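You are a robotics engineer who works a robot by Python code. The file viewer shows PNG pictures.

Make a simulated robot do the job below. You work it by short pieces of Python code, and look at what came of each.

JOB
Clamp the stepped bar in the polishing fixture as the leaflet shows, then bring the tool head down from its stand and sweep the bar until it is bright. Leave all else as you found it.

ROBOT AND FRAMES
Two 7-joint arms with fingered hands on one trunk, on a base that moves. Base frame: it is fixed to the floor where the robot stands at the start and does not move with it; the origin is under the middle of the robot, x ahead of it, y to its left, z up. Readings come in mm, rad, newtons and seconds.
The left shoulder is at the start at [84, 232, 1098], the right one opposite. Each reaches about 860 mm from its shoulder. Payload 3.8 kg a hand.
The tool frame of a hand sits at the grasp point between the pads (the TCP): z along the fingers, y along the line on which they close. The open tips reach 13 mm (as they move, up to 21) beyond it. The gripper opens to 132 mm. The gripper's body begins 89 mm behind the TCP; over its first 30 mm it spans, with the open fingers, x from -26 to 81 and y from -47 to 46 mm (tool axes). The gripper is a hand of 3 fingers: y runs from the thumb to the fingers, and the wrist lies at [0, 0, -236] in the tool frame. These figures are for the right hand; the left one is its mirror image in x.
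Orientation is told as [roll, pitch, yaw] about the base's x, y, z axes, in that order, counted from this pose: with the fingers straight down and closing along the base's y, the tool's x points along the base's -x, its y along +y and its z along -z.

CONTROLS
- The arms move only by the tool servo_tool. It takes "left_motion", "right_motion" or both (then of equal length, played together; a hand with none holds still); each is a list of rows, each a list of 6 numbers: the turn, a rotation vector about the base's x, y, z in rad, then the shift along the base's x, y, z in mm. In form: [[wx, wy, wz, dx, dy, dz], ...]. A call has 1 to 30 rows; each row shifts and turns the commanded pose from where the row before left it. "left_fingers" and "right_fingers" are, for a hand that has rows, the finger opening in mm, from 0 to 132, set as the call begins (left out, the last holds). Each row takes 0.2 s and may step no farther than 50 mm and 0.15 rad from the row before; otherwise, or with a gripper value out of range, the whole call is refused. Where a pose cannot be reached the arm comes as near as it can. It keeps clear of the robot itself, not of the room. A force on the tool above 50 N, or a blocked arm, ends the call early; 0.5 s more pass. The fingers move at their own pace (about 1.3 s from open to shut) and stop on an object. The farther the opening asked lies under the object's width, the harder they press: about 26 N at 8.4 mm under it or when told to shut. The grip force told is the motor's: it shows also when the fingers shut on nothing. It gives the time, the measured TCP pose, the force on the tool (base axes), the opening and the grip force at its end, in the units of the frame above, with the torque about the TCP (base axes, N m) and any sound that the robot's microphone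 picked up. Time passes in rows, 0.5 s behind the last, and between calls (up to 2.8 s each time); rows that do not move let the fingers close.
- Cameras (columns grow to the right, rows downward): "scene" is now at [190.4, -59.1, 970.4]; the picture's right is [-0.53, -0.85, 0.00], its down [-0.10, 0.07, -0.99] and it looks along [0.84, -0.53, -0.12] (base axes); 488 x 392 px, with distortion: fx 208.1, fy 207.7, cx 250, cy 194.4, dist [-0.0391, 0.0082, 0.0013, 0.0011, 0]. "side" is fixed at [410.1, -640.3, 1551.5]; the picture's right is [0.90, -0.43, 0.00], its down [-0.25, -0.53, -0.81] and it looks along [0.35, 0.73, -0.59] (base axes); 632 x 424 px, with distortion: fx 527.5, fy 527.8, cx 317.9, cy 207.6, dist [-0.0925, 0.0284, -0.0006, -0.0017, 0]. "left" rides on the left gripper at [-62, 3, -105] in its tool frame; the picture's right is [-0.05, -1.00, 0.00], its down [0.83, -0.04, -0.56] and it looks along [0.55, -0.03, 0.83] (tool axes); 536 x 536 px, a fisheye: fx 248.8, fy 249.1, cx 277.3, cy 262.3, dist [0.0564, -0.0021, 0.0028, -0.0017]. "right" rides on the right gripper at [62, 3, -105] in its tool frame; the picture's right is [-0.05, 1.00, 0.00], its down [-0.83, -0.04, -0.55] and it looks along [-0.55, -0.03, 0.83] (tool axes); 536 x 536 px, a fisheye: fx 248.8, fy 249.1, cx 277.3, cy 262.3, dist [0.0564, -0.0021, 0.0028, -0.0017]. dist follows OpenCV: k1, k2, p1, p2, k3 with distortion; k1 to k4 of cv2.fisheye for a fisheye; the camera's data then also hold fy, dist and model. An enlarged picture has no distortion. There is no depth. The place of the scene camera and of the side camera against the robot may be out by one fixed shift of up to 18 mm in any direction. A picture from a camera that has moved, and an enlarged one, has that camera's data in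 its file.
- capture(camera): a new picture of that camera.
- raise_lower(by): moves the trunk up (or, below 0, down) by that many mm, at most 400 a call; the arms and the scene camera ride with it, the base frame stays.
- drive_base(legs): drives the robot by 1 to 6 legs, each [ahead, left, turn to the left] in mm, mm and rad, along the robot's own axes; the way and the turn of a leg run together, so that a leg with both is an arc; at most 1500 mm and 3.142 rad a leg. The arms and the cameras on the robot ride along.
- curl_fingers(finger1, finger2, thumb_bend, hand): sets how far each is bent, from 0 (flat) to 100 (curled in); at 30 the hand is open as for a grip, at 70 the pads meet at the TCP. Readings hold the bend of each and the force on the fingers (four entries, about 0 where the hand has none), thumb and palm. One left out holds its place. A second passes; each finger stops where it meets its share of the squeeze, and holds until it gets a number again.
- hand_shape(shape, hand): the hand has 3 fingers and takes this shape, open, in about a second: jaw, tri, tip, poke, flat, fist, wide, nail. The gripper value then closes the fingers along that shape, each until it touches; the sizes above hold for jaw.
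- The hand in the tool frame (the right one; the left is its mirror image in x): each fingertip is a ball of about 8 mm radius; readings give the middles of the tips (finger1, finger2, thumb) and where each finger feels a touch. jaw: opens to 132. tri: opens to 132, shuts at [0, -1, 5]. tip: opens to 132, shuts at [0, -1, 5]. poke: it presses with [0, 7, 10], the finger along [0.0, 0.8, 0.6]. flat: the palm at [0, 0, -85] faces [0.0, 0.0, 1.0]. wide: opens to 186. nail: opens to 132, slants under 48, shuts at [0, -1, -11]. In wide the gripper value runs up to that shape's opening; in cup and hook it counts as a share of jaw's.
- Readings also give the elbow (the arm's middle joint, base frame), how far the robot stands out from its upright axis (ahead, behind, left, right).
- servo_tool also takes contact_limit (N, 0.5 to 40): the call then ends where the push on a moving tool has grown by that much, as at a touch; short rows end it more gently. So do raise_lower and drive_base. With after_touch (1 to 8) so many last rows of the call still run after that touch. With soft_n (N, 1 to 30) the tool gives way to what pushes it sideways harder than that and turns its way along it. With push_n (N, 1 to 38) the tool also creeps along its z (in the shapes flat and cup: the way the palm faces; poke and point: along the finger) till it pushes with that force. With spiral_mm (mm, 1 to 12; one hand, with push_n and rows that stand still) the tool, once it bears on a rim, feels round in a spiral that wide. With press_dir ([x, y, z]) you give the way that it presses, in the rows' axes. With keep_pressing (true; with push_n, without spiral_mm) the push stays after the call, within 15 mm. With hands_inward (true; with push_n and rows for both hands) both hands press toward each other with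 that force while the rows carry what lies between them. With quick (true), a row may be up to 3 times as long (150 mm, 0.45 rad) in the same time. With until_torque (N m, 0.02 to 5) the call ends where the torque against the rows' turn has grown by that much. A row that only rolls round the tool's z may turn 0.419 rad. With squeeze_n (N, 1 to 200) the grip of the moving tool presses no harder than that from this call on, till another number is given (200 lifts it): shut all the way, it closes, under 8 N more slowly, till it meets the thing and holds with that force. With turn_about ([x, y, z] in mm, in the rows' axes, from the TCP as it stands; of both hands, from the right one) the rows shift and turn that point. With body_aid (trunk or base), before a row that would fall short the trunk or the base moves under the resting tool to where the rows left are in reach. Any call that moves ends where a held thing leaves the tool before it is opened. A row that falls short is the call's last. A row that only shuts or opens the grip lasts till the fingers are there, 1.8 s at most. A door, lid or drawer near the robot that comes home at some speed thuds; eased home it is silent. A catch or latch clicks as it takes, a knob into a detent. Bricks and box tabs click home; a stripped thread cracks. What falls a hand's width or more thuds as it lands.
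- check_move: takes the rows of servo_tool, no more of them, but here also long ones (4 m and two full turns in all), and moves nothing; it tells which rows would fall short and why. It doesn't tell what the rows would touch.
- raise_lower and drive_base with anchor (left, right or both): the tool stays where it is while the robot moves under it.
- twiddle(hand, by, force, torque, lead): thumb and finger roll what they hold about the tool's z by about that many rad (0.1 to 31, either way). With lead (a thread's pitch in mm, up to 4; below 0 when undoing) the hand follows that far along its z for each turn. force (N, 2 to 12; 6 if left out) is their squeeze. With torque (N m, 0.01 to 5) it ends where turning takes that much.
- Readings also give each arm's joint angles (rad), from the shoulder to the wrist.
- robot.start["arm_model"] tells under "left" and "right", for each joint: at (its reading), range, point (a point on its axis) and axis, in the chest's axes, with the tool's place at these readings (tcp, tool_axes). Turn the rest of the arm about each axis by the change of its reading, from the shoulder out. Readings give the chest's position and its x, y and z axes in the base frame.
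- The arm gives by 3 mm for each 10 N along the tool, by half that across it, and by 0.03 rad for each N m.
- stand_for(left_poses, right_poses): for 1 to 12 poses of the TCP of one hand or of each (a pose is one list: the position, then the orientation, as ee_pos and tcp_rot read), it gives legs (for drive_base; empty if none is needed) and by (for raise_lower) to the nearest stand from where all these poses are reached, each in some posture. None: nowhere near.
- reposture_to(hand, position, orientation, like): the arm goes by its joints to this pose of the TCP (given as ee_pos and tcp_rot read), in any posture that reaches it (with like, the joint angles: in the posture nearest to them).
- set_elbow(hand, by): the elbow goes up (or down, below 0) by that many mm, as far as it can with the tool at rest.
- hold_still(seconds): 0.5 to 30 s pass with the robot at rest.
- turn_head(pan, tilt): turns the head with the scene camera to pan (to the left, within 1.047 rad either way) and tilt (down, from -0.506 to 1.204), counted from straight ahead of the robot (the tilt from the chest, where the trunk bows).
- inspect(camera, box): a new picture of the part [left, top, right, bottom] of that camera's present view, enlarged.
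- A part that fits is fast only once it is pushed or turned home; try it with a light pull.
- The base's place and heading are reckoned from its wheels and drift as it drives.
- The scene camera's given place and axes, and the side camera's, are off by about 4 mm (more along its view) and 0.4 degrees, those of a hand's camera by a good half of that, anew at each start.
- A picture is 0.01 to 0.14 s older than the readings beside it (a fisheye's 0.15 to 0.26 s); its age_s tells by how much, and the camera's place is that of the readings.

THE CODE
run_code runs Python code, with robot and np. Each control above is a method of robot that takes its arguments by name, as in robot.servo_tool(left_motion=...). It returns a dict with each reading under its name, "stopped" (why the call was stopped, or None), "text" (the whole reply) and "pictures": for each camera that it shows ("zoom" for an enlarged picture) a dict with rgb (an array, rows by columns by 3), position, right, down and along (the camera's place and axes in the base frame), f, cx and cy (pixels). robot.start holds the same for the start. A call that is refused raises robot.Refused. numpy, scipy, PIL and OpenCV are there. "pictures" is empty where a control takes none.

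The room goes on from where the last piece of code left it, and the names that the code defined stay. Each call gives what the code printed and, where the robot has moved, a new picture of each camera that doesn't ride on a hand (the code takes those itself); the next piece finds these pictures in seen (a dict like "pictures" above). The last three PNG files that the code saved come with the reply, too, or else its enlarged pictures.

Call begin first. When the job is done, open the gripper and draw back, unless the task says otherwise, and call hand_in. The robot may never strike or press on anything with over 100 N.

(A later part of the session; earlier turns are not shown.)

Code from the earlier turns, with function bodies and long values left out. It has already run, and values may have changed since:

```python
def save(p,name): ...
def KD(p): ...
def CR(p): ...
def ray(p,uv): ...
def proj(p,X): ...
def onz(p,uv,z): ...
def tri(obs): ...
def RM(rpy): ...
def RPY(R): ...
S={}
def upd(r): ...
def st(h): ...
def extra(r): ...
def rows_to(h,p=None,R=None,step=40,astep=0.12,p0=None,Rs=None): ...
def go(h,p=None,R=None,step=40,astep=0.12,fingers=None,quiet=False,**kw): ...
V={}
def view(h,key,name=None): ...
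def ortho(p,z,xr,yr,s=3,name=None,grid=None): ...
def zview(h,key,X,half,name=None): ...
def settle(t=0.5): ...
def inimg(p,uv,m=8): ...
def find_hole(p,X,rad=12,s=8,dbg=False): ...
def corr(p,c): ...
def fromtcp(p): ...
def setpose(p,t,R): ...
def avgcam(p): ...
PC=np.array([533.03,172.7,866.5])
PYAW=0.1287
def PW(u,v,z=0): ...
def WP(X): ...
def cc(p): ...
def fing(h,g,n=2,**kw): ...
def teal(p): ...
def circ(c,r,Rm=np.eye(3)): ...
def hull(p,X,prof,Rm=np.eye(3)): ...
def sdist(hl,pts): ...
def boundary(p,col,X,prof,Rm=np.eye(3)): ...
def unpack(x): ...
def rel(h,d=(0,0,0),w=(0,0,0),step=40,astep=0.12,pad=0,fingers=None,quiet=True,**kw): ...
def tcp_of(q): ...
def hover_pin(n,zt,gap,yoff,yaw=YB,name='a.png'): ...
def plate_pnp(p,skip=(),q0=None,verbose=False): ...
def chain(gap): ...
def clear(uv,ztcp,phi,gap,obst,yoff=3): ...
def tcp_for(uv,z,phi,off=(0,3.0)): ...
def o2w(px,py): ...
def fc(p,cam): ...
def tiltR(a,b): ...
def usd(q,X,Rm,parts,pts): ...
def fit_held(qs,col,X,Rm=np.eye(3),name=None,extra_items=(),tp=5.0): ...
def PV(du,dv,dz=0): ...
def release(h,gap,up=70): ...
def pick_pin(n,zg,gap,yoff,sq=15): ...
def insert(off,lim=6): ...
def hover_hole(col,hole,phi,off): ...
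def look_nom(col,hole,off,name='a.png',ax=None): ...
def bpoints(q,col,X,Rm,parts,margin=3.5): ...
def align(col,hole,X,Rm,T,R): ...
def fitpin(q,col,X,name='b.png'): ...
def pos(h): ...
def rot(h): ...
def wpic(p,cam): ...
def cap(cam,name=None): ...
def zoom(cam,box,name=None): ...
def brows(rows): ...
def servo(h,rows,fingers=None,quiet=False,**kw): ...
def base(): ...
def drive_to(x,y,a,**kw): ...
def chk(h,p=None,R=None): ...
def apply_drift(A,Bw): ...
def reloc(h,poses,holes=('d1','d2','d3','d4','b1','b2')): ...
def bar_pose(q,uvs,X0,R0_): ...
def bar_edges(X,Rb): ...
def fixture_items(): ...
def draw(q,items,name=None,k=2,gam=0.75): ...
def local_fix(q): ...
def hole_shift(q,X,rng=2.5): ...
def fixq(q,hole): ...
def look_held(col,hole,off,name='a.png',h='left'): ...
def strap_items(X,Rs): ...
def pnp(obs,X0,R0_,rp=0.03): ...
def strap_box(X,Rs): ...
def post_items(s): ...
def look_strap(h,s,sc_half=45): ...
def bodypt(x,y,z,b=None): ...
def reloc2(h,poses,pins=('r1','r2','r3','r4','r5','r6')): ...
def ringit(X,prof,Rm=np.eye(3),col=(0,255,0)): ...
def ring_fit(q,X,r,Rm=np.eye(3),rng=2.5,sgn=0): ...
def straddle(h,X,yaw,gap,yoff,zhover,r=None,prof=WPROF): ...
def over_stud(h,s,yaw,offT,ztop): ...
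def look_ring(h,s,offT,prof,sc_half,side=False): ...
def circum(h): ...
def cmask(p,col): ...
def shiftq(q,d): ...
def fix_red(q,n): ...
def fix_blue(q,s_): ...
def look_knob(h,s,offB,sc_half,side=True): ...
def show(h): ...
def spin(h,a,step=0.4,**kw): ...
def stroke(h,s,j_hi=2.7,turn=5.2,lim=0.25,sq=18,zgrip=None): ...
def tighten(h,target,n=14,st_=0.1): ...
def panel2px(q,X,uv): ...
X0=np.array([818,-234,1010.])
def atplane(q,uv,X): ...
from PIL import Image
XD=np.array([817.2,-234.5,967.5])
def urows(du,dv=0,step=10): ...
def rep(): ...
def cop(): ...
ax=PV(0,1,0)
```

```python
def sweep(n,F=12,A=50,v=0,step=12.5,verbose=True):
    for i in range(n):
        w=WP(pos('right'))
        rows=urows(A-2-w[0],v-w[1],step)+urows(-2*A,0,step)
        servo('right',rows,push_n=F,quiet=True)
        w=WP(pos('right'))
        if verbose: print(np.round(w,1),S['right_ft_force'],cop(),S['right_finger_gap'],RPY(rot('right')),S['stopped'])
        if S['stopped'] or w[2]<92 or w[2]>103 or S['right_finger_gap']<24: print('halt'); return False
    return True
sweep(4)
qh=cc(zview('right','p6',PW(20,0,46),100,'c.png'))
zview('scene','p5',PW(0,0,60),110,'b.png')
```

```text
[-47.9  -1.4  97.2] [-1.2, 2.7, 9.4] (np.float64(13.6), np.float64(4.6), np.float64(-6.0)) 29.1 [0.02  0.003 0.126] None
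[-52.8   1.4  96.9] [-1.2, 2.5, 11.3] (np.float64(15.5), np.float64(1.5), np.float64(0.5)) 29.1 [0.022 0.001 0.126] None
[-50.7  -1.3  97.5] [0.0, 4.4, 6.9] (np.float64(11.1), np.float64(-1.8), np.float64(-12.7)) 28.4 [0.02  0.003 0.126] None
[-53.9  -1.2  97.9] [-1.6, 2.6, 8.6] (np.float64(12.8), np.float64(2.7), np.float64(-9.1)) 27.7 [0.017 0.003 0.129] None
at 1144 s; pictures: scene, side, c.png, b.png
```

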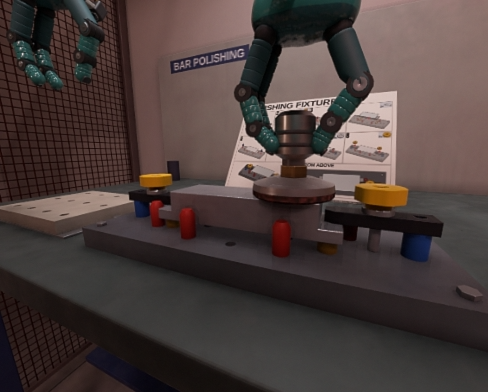

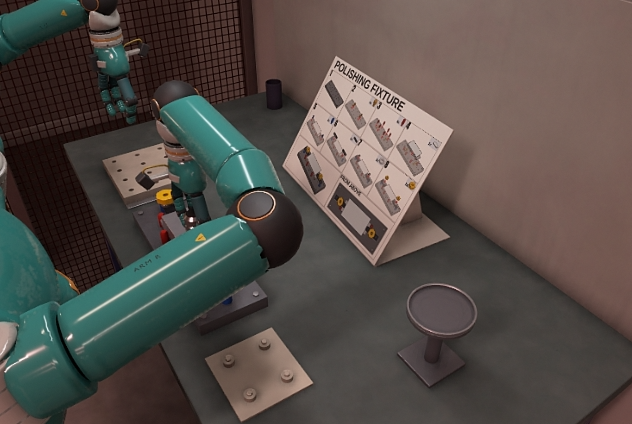

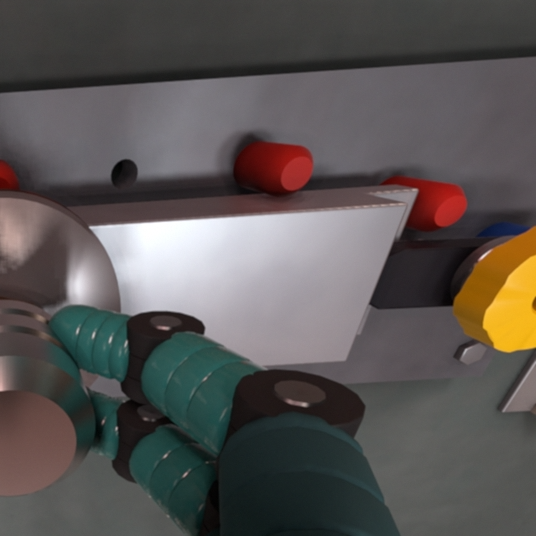

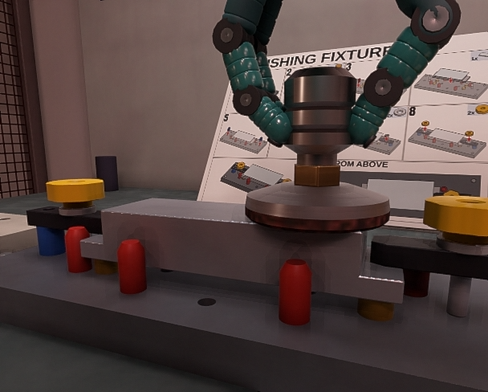

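```python
sweep(1,A=55,v=5); sweep(1,A=55,v=-5)
w=WP(pos('right'))
servo('right',urows(-2-w[0],-w[1],12),push_n=10,quiet=True)
rel('right',[0,0,20],step=7); rel('right',[0,0,30],step=15)
go('right',PW(0,85,165),[0,0,PYAW],step=20); settle(0.8); show('right')
qh=cc(zview('right','p7',PW(0,0,46),115,'a.png'))
o=ortho(qh,PC[2]+46,[480,590],[60,290],4,'b.png')
```

```text
[-55.8   6.4  98.6] [-0.6, 3.6, 10.0] (np.float64(14.2), np.float64(1.5), np.float64(-11.2)) 27.6 [0.017 0.001 0.129] None
[-58.   -5.3  98.2] [-0.1, 3.5, 7.5] (np.float64(11.7), np.float64(-1.3), np.float64(-9.8)) 27.6 [0.02  0.002 0.128] None
right t 1157.3 p [ 618.851  182.795 1031.3  ] rpy [0.003, 0.006, 0.146] F [-0.4, 0.7, -4.1] T [0.03, 0.0, 0.0] gap 27.4 gf 25.9 stop None
  z 164.4 uv [-1.017 86.506] yaw 0.13 j7 -0.316 F [-0.1, 0.6, -4.4] T [0.01, 0.01, -0.01] gap 27.4 None
at 1158 s; pictures: scene, side, a.png, b.png
```

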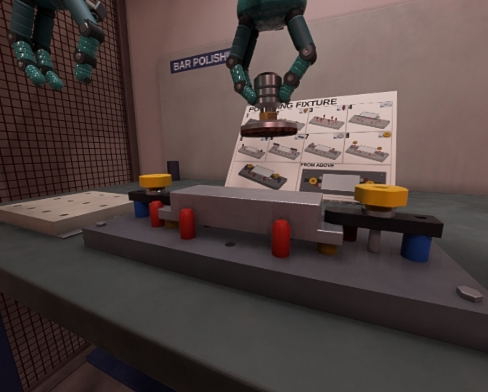

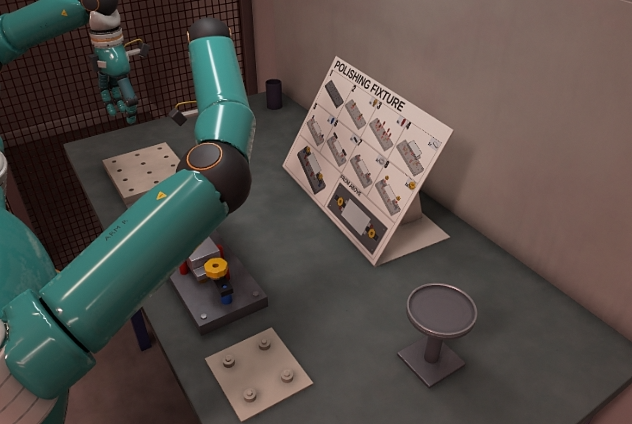

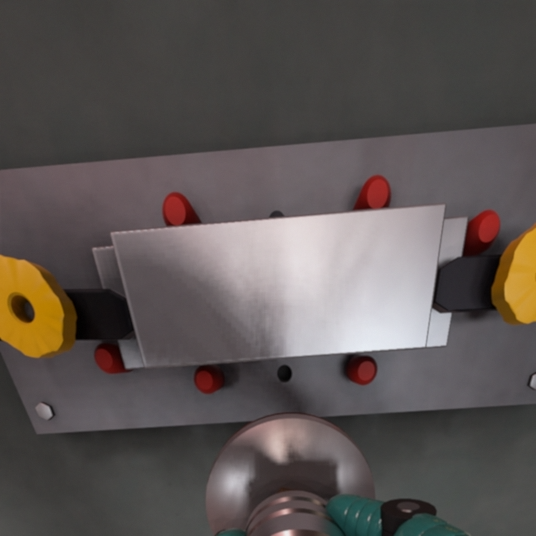

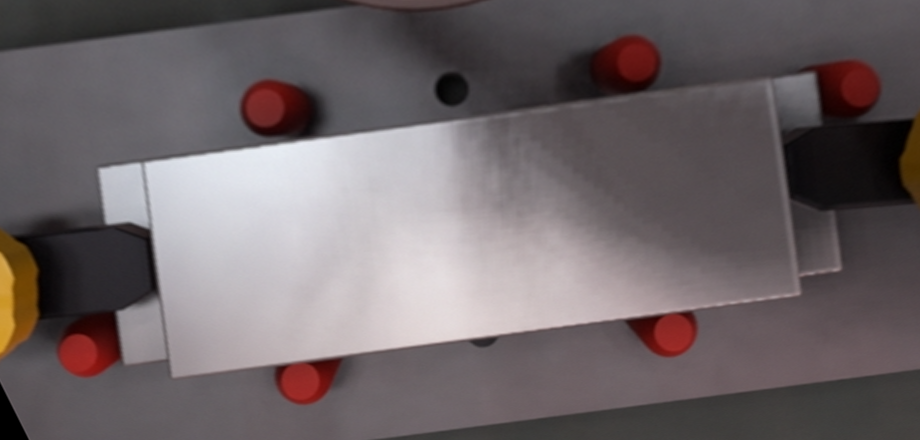

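```python
go('right',PW(-60,60,190),[0,0,PYAW],step=20)
go('right',[690,-215,1060],[0,0,PYAW],step=25); settle(0.8)
qd=fc(zview('side','p8',PW(0,0,46),45,'a.png'),'side')
o=ortho(qd,PC[2]+46,[480,590],[60,290],4,'b.png')
qz=fc(zview('scene','p9',PW(0,0,46),110,'c.png'),'scene')
```

```text
right t 1159.4 p [ 599.079  120.827 1057.2  ] rpy [-0.004, -0.005, 0.148] F [-0.2, -0.2, -4.3] T [0.04, 0.0, 0.0] gap 26.8 gf 25.9 stop None
right t 1162.8 p [ 688.493 -215.166 1061.9  ] rpy [-0.004, -0.005, 0.148] F [-1.1, 0.6, -3.7] T [0.01, 0.02, 0.0] gap 26.9 gf 25.8 stop None
at 1164 s; pictures: scene, side, a.png, b.png, c.png
```

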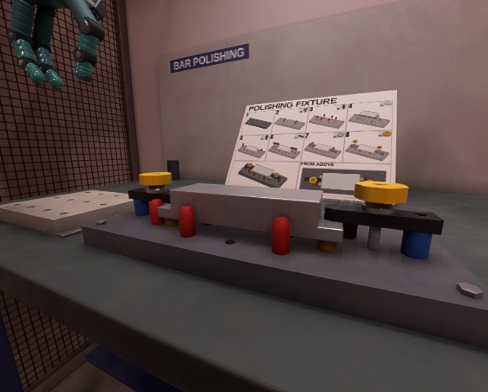

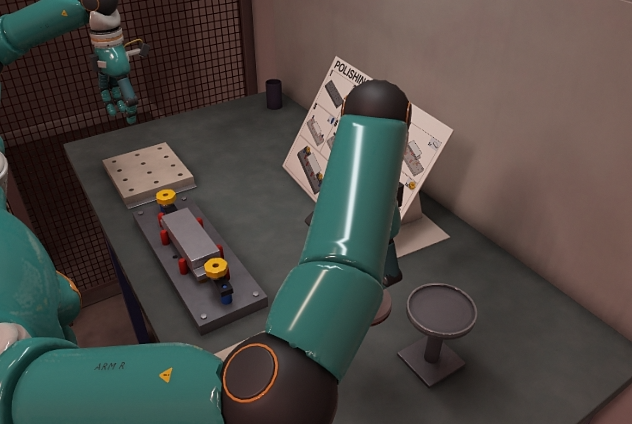

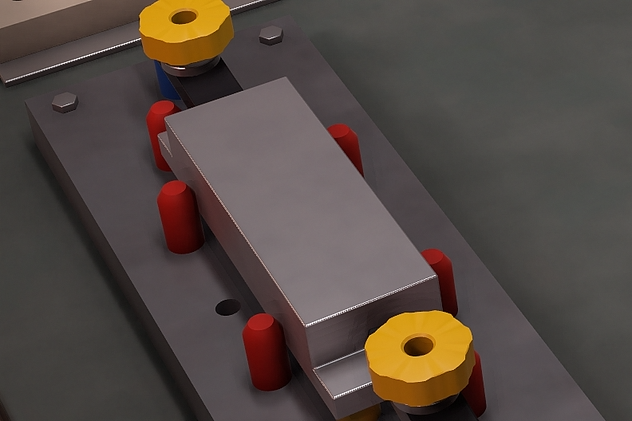

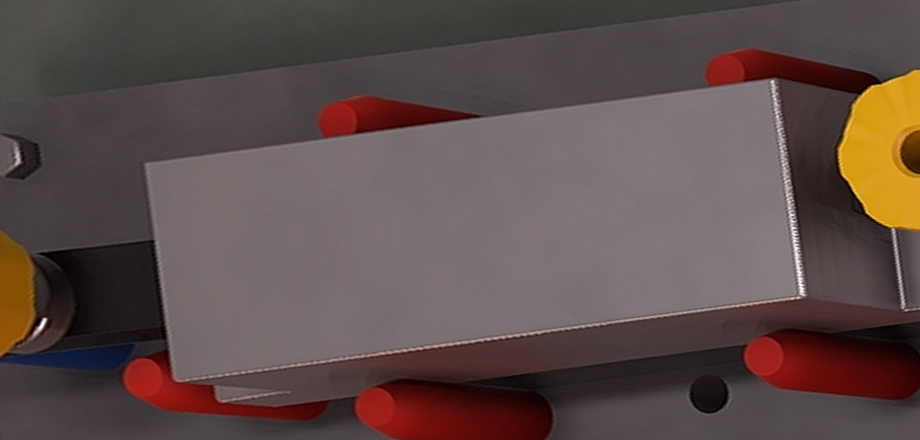

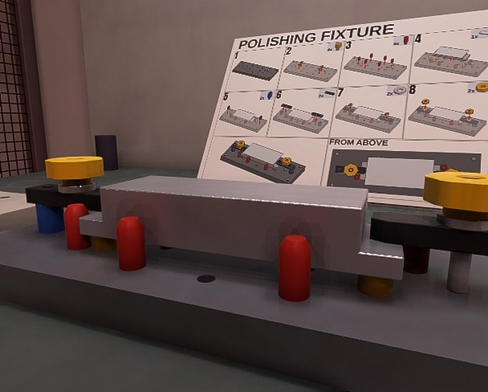

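```python
import cv2
def barimg(q,s=4):
    us=np.arange(78,-78,-1/s); vs=np.arange(26,-26,-1/s)
    U,Vv=np.meshgrid(us,vs)
    P=np.array(PW(0,0,46))[None,:]+U.reshape(-1,1)*np.array(PV(1,0,0))[None,:]+Vv.reshape(-1,1)*np.array(PV(0,1,0))[None,:]
    try:
        uv=np.array(proj(q,P)); assert uv.shape==(len(P),2)
    except Exception:
        d=P-q['position']; uv=np.c_[q['cx']+q['f']*(d@q['right'])/(d@q['along']),q['cy']+q['f']*(d@q['down'])/(d@q['along'])]
    return cv2.remap(q['rgb'].astype(np.float32),uv[:,0].reshape(U.shape).astype(np.float32),uv[:,1].reshape(U.shape).astype(np.float32),cv2.INTER_LINEAR)
b=barimg(qd); g=cv2.GaussianBlur(b,(0,0),3)
m=np.median(g.reshape(-1,3),0); print(m, g[10:-10,10:-10].reshape(-1,3).std(0))
im1=np.clip(128+(g-m)*10,0,255)
rb=(g[...,0]-g[...,2]); im2=np.clip(128+(rb-np.median(rb))*25,0,255)
Image.fromarray(np.vstack([im1,np.dstack([im2]*3)]).astype(np.uint8)).save('a.png')
```

```text
[123.058 112.183 114.707] [3.583 4.039 4.22 ]
at 1164 s; pictures: a.png
```

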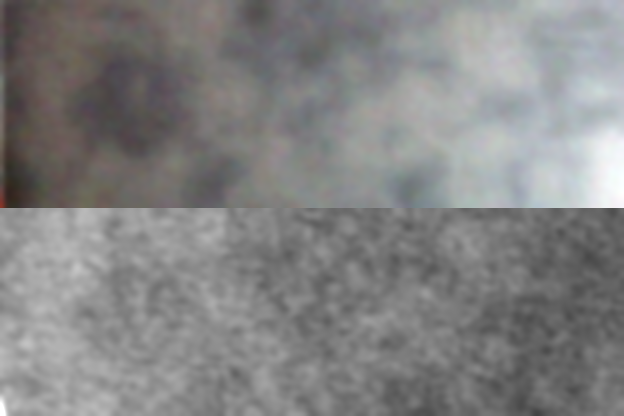

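```python
b_before=b.copy()
go('right',PW(-60,30,190),[0,0,PYAW],step=25)
go('right',PW(-2,0,112),[0.012,0,PYAW],step=20); settle(0.5); show('right')
rel('right',[0,0,-20],step=1.5,contact_limit=3); settle(0.5); show('right')
servo('right',[[0]*6]*5,push_n=12,quiet=True); rep(); print(cop())
sweep(2,A=55,F=13); sweep(1,A=55,v=5,F=13); sweep(1,A=55,v=-5,F=13)
w=WP(pos('right'))
servo('right',urows(-2-w[0],-w[1],12),push_n=10,quiet=True)
rel('right',[0,0,20],step=7); rel('right',[0,0,45],step=15)
go('right',PW(-60,60,190),[0,0,PYAW],step=20)
go('right',[690,-215,1060],[0,0,PYAW],step=25); settle(0.8)
qd=fc(zview('side','p10',PW(0,0,46),45,'b.png'),'side')
b=barimg(qd); out=[]
for bb in (b_before,b):
    g=cv2.GaussianBlur(bb,(0,0),3); m=np.median(g.reshape(-1,3),0); print(m); out.append(np.clip(128+(g-m)*10,0,255))
Image.fromarray(np.vstack(out).astype(np.uint8)).save('a.png')
```

```text
right t 1167.1 p [ 569.524  117.937 1055.4  ] rpy [0.001, -0.001, 0.145] F [-0.6, -0.8, -4.0] T [-0.04, -0.02, 0.02] gap 26.9 gf 25.8 stop None
right t 1168.7 p [535.432 170.833 978.2  ] rpy [0.011, -0.003, 0.145] F [0.1, 0.5, -3.6] T [0.03, -0.02, -0.02] gap 26.9 gf 26.1 stop None
  z 111.7 uv [-2.387  2.311] yaw 0.13 j7 0.005 F [-0.8, 0.1, -3.1] T [0.02, 0.01, 0.03] gap 26.9 None
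right t 1172.2 p [533.636 171.064 965.1  ] rpy [0.014, -0.003, 0.145] F [0.5, 0.1, -2.6] T [0.04, 0.05, -0.05] gap 26.9 gf 25.8 stop stopped in row 13 (right hand): the force on the tool changed by as much as was asked; the commanded pose now lies on the row's line, as far along as the tool got
  z 98.6 uv [-1.7    0.391] yaw 0.13 j7 0.019 F [0.2, 0.2, -2.4] T [0.04, 0.0, 0.02] gap 26.9 None
uvz [-1.7  0.2 98.1] F [1.5, -0.5, 7.1] T [0.02, 0.02, 0.0] gap 27.2 [14.6, 15.3, 0.0, 0.0, 24.8, 0.1] [[12.1, 18.9, 3.5], [-12.3, 19.6, 3.7], [0.7, -20.8, 2.5]] None []
(np.float64(11.3), np.float64(-8.8), np.float64(4.1))
[-54.3   0.2  97.9] [-0.1, 2.9, 8.1] (np.float64(12.3), np.float64(0.4), np.float64(-10.8)) 27.4 [ 0.017 -0.006  0.128] None
[-57.5  -0.   96.4] [-0.4, 2.8, 9.7] (np.float64(13.9), np.float64(-2.8), np.float64(-7.0)) 27.2 [ 0.018 -0.006  0.127] None
[-56.8   5.8  96.5] [0.8, 3.3, 8.3] (np.float64(12.5), np.float64(-9.8), np.float64(-7.5)) 27.3 [ 0.018 -0.006  0.127] None
[-57.7  -5.4  97.3] [0.6, 4.5, 8.2] (np.float64(12.4), np.float64(-5.8), np.float64(-14.2)) 27.6 [ 0.018 -0.006  0.127] None
right t 1194.4 p [ 599.527  123.62  1057.   ] rpy [0.0, -0.003, 0.145] F [0.2, -0.2, -4.4] T [0.0, -0.02, -0.01] gap 27.4 gf 25.6 stop None
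right t 1197.9 p [ 691.257 -217.314 1058.8  ] rpy [0.002, 0.001, 0.145] F [0.4, -0.2, -3.1] T [-0.02, -0.01, 0.0] gap 27.4 gf 26.4 stop None
[123.058 112.183 114.707]
[122.961 111.973 114.543]
at 1199 s; pictures: scene, side, b.png, a.png
```

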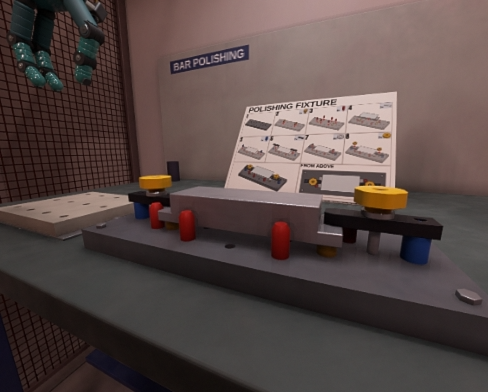

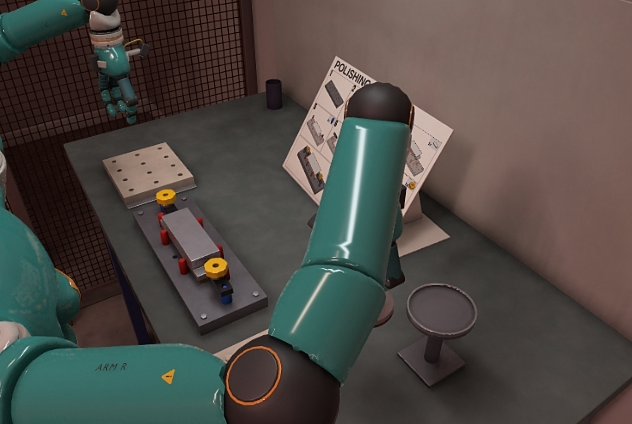

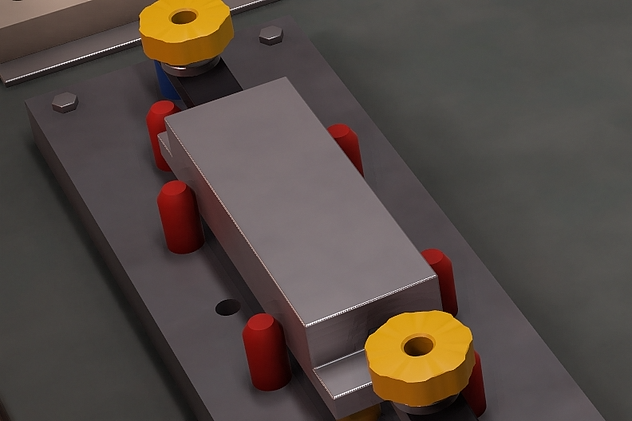

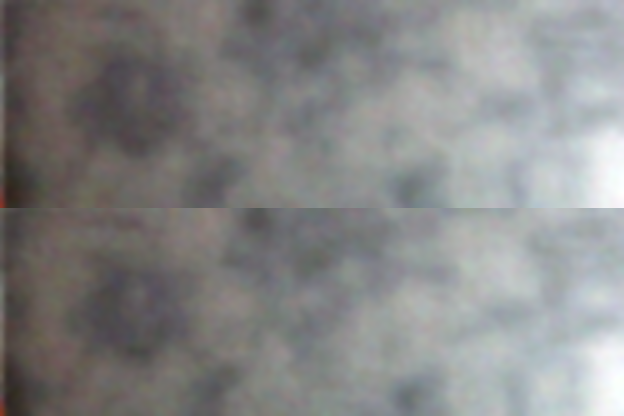

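```python
r=robot.turn_head(pan=-0.5,tilt=0.0); upd(r)
GP=np.array([818.8,-236.0,1014.0])
go('right',GP+[0,0,42],[0.008,0,PYAW],step=20); settle(0.6)
go('right',GP+[0,0,16],[0.008,0,PYAW],step=10); settle(0.6); print(pos('right')-GP)
q=cc(zview('right','r0',XD,130,None)); C=pos('right')+rot('right')@np.array([0,2.,0])
draw(q,ringit(C,[(14,26),(40,-40)])+ringit(XD,[(52,0)],col=(255,255,0)),'a.png')
zview('scene','r1',X0,45,'b.png')
```

```text
right t 1202.1 p [ 815.384 -234.158 1058.3  ] rpy [0.011, 0.001, 0.147] F [0.3, 0.4, -3.4] T [-0.03, -0.02, 0.04] gap 27.5 gf 25.5 stop None
right t 1203.9 p [ 820.48  -234.446 1029.7  ] rpy [0.01, -0.001, 0.145] F [0.6, -0.7, -4.5] T [-0.02, 0.02, -0.01] gap 27.5 gf 26.3 stop None
[ 1.679  1.454 15.6  ]
at 1204 s; pictures: scene, side, a.png, b.png
```

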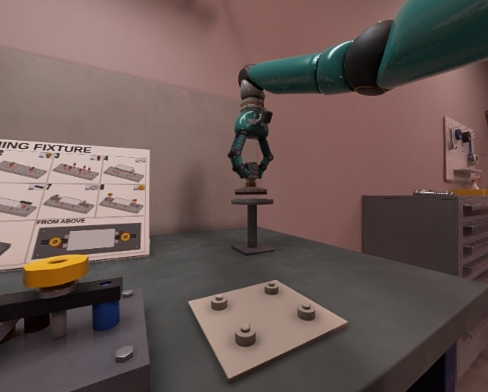

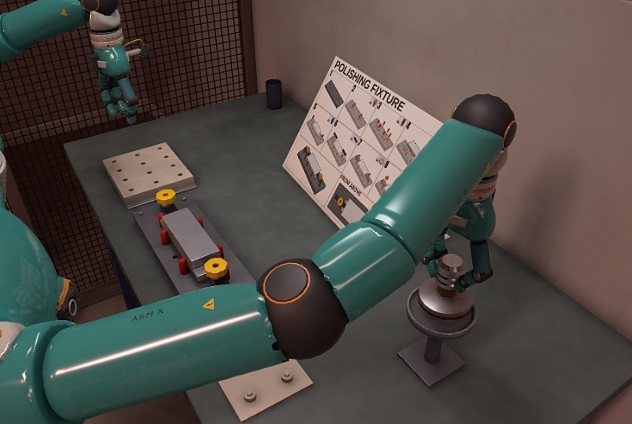

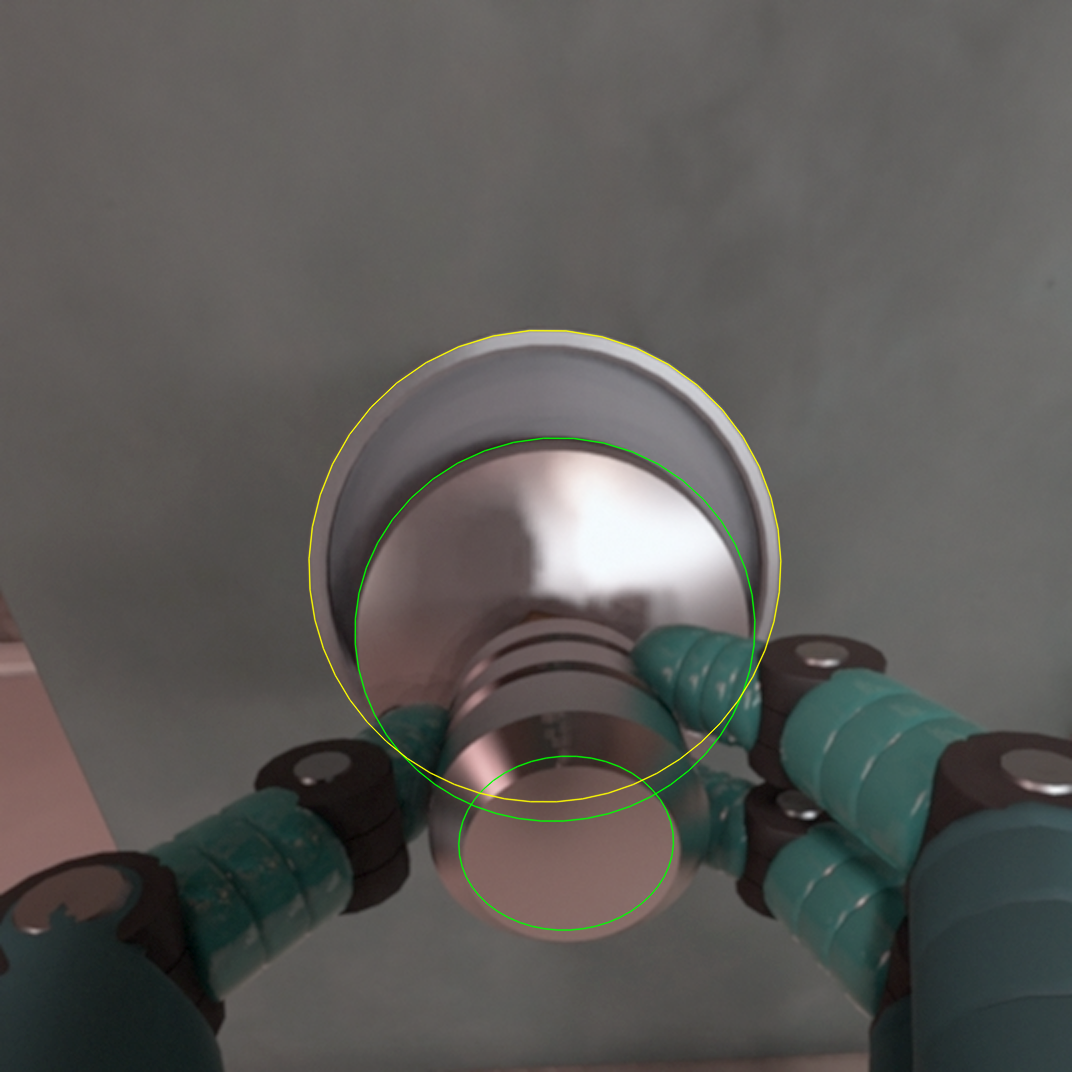

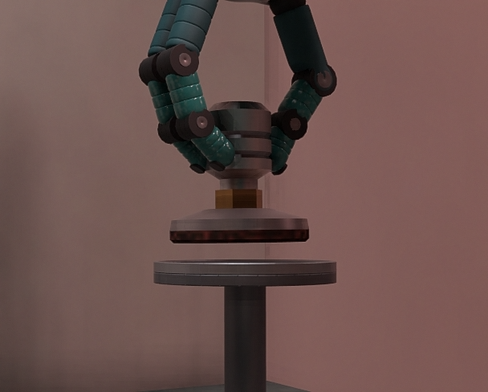

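```python
rel('right',[-2,-1.5,0],pad=1)
rel('right',[0,0,-24],step=1.5,contact_limit=4); settle(0.6); print(pos('right')-GP,S['right_ft_force'],S['stopped'])
dz=(pos('right')-GP)[2]
if abs(dz)<3:
    servo('right',[[0]*6]*4,push_n=3,quiet=True); print(pos('right')-GP,S['right_ft_force'])
    fing('right',45,5); fing('right',80,4)
    rel('right',[0,0,70],step=15,pad=2); settle(0.6)
    q=cc(zview('right','r2',XD+[0,0,30],110,'a.png'))
    zview('scene','r3',X0,45,'b.png')
```

```text
right t 1208.6 p [ 818.351 -236.11  1012.8  ] rpy [0.014, 0.0, 0.143] F [-0.6, -0.2, -2.6] T [0.08, 0.02, 0.02] gap 27.1 gf 26.2 stop stopped in row 14 (right hand): the force on the tool changed by as much as was asked; the commanded pose now lies on the row's line, as far along as the tool got
[-0.449 -0.11  -1.1  ] [-0.5, 0.7, -2.2] None
[-0.55  -0.208 -1.3  ] [-0.9, 0.1, -1.0]
right t 1212.1 p [ 819.339 -236.827 1012.1  ] rpy [0.014, 0.001, 0.146] F [-1.0, 0.8, -0.3] T [0.02, -0.01, -0.01] gap 46.4 gf 0.0 stop None
right t 1213.7 p [ 819.339 -236.827 1012.   ] rpy [0.014, 0.001, 0.146] F [-0.6, -0.5, 0.3] T [0.01, 0.0, -0.02] gap 77.8 gf 0.1 stop None
at 1216 s; pictures: scene, side, a.png, b.png
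```

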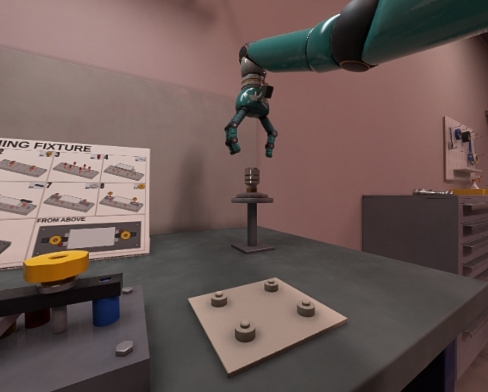

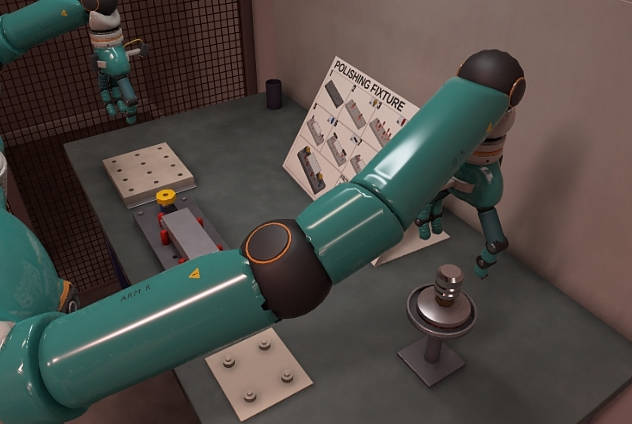

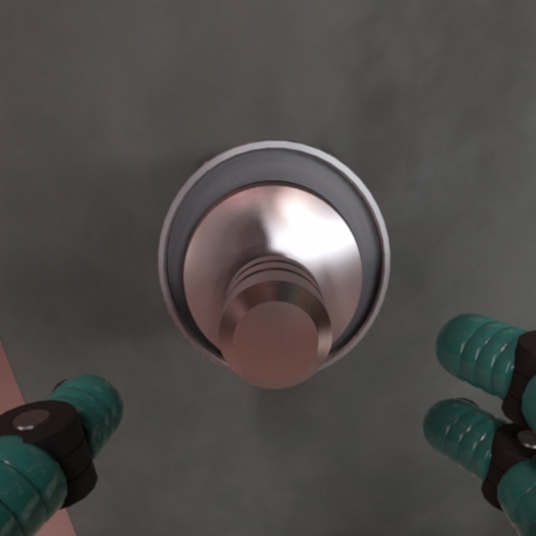

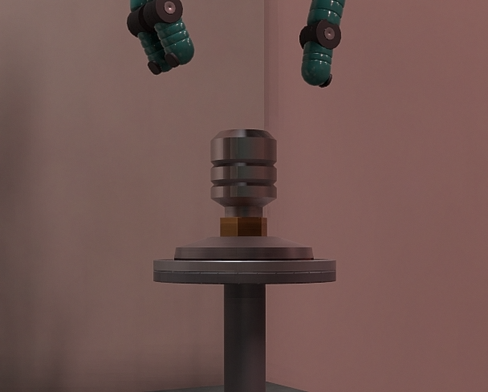

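```python
go('right',[690,-215,1100],[0,0,PYAW],step=30,fingers=120)
go('right',PW(0,20,170),[0,0,0.128],step=30); settle(0.6)
go('right',PW(0,20,170),[0,0,0.128]); settle(0.8)
q=view('right','fin1',None)
ortho(V['fin0'],PC[2]+46,[450,620],[-30,380],3,'a.png')
ortho(V['fin1'],PC[2]+46,[450,620],[-30,380],3,'b.png')
r=robot.turn_head(pan=0.4,tilt=0.2); upd(r)
zview('scene','fin2',PW(0,0,30),190,'c.png')
```

```text
right t 1217.4 p [ 690.265 -216.797 1100.8  ] rpy [0.0, -0.002, 0.148] F [-0.1, 0.3, -0.2] T [-0.02, -0.01, -0.02] gap 119.9 gf 0.0 stop None
right t 1220.9 p [ 552.921  175.832 1034.8  ] rpy [-0.003, 0.002, 0.147] F [-0.7, 0.0, 0.1] T [-0.04, 0.01, -0.03] gap 119.9 gf 0.2 stop None
right t 1222.1 p [ 553.819  175.717 1036.1  ] rpy [-0.002, 0.002, 0.147] F [0.1, 0.6, -0.3] T [-0.02, -0.01, -0.02] gap 119.9 gf 0.0 stop None
at 1224 s; pictures: scene, side, a.png, b.png, c.png
```

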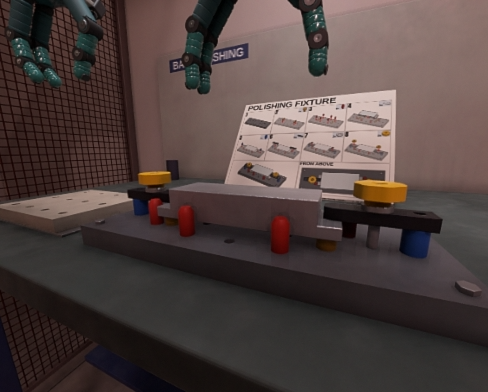

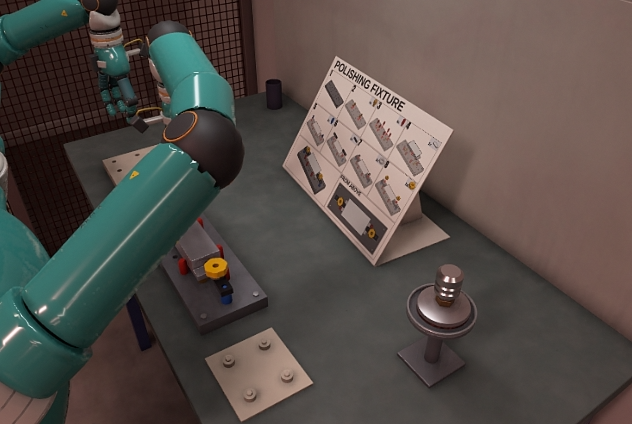

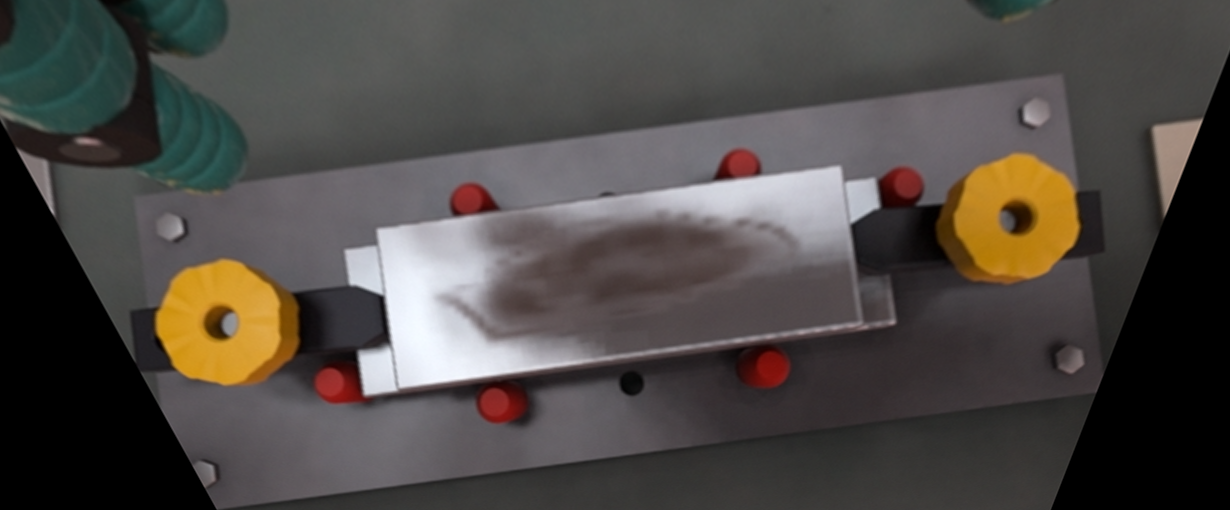

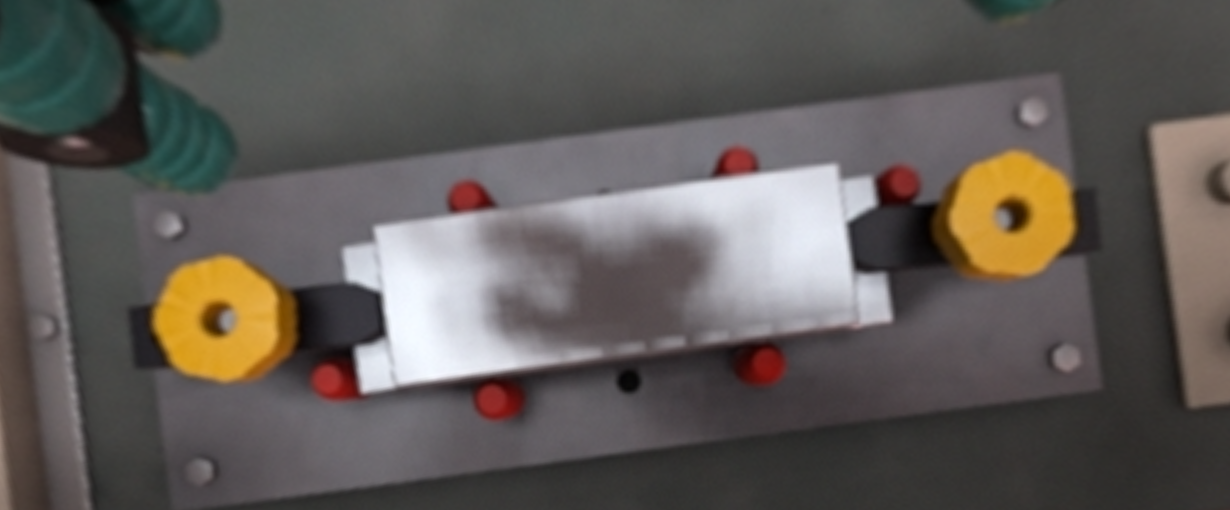

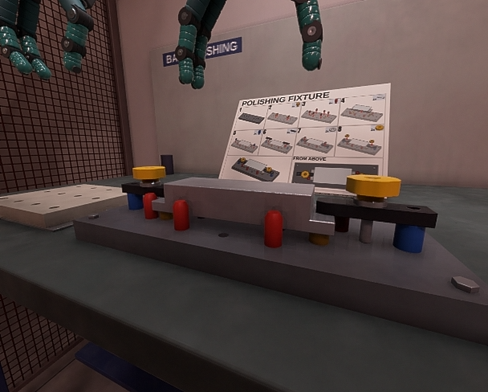

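```python
ims=[]
for (u,v) in ((-45,20),(0,-70)):
    go('right',PW(u,v,170),[0,0,0.128],step=25,quiet=True); settle(0.8)
    q=cc(zview('right',None,PW(0,0,46),120,None))
    ims.append(np.clip(barimg(q),0,255))
go('right',PW(-150,0,190),[0,0,0.128],step=30,quiet=True)
go('right',[450,-480,1020],[0,0,0.13],step=30); settle(0.8)
qd=fc(zview('side','fin3',PW(0,0,30),85,'b.png'),'side')
ims.append(np.clip(barimg(qd),0,255))
Image.fromarray(np.vstack([np.vstack([i,np.zeros((6,)+i.shape[1:])]) for i in ims]).astype(np.uint8)).save('a.png')
```

```text
right t 1234.2 p [ 450.974 -480.806 1018.9  ] rpy [-0.004, -0.001, 0.145] F [0.2, 0.5, -0.1] T [0.01, -0.01, 0.01] gap 119.9 gf 0.0 stop None
at 1235 s; pictures: scene, side, b.png, a.png
```

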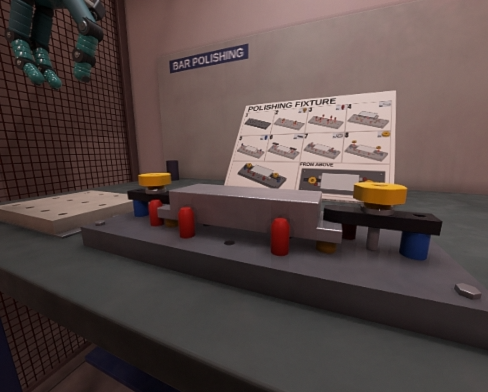

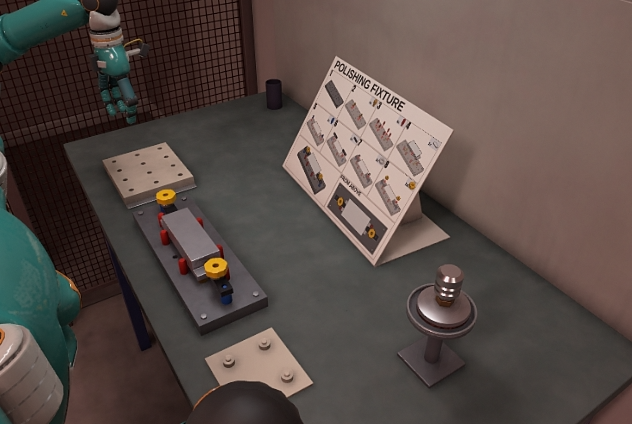

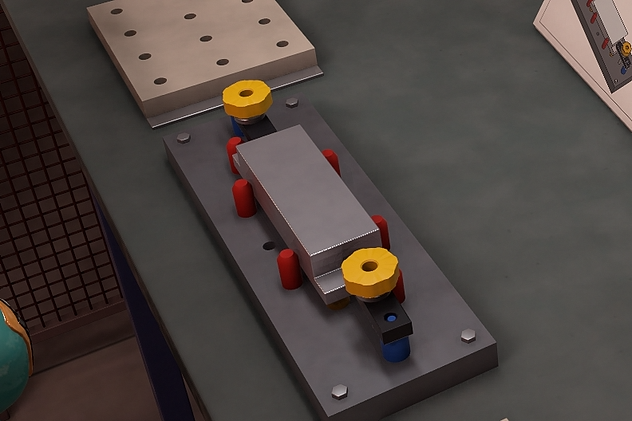

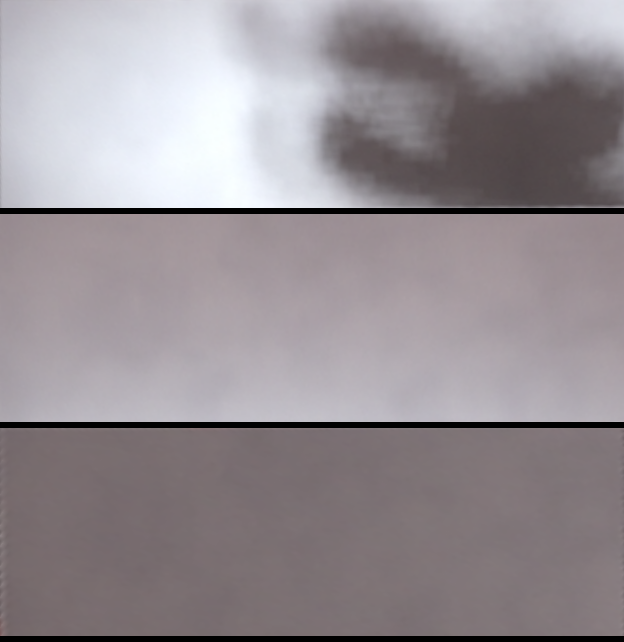

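Request:
hand_in()

```text
Handed in.
```

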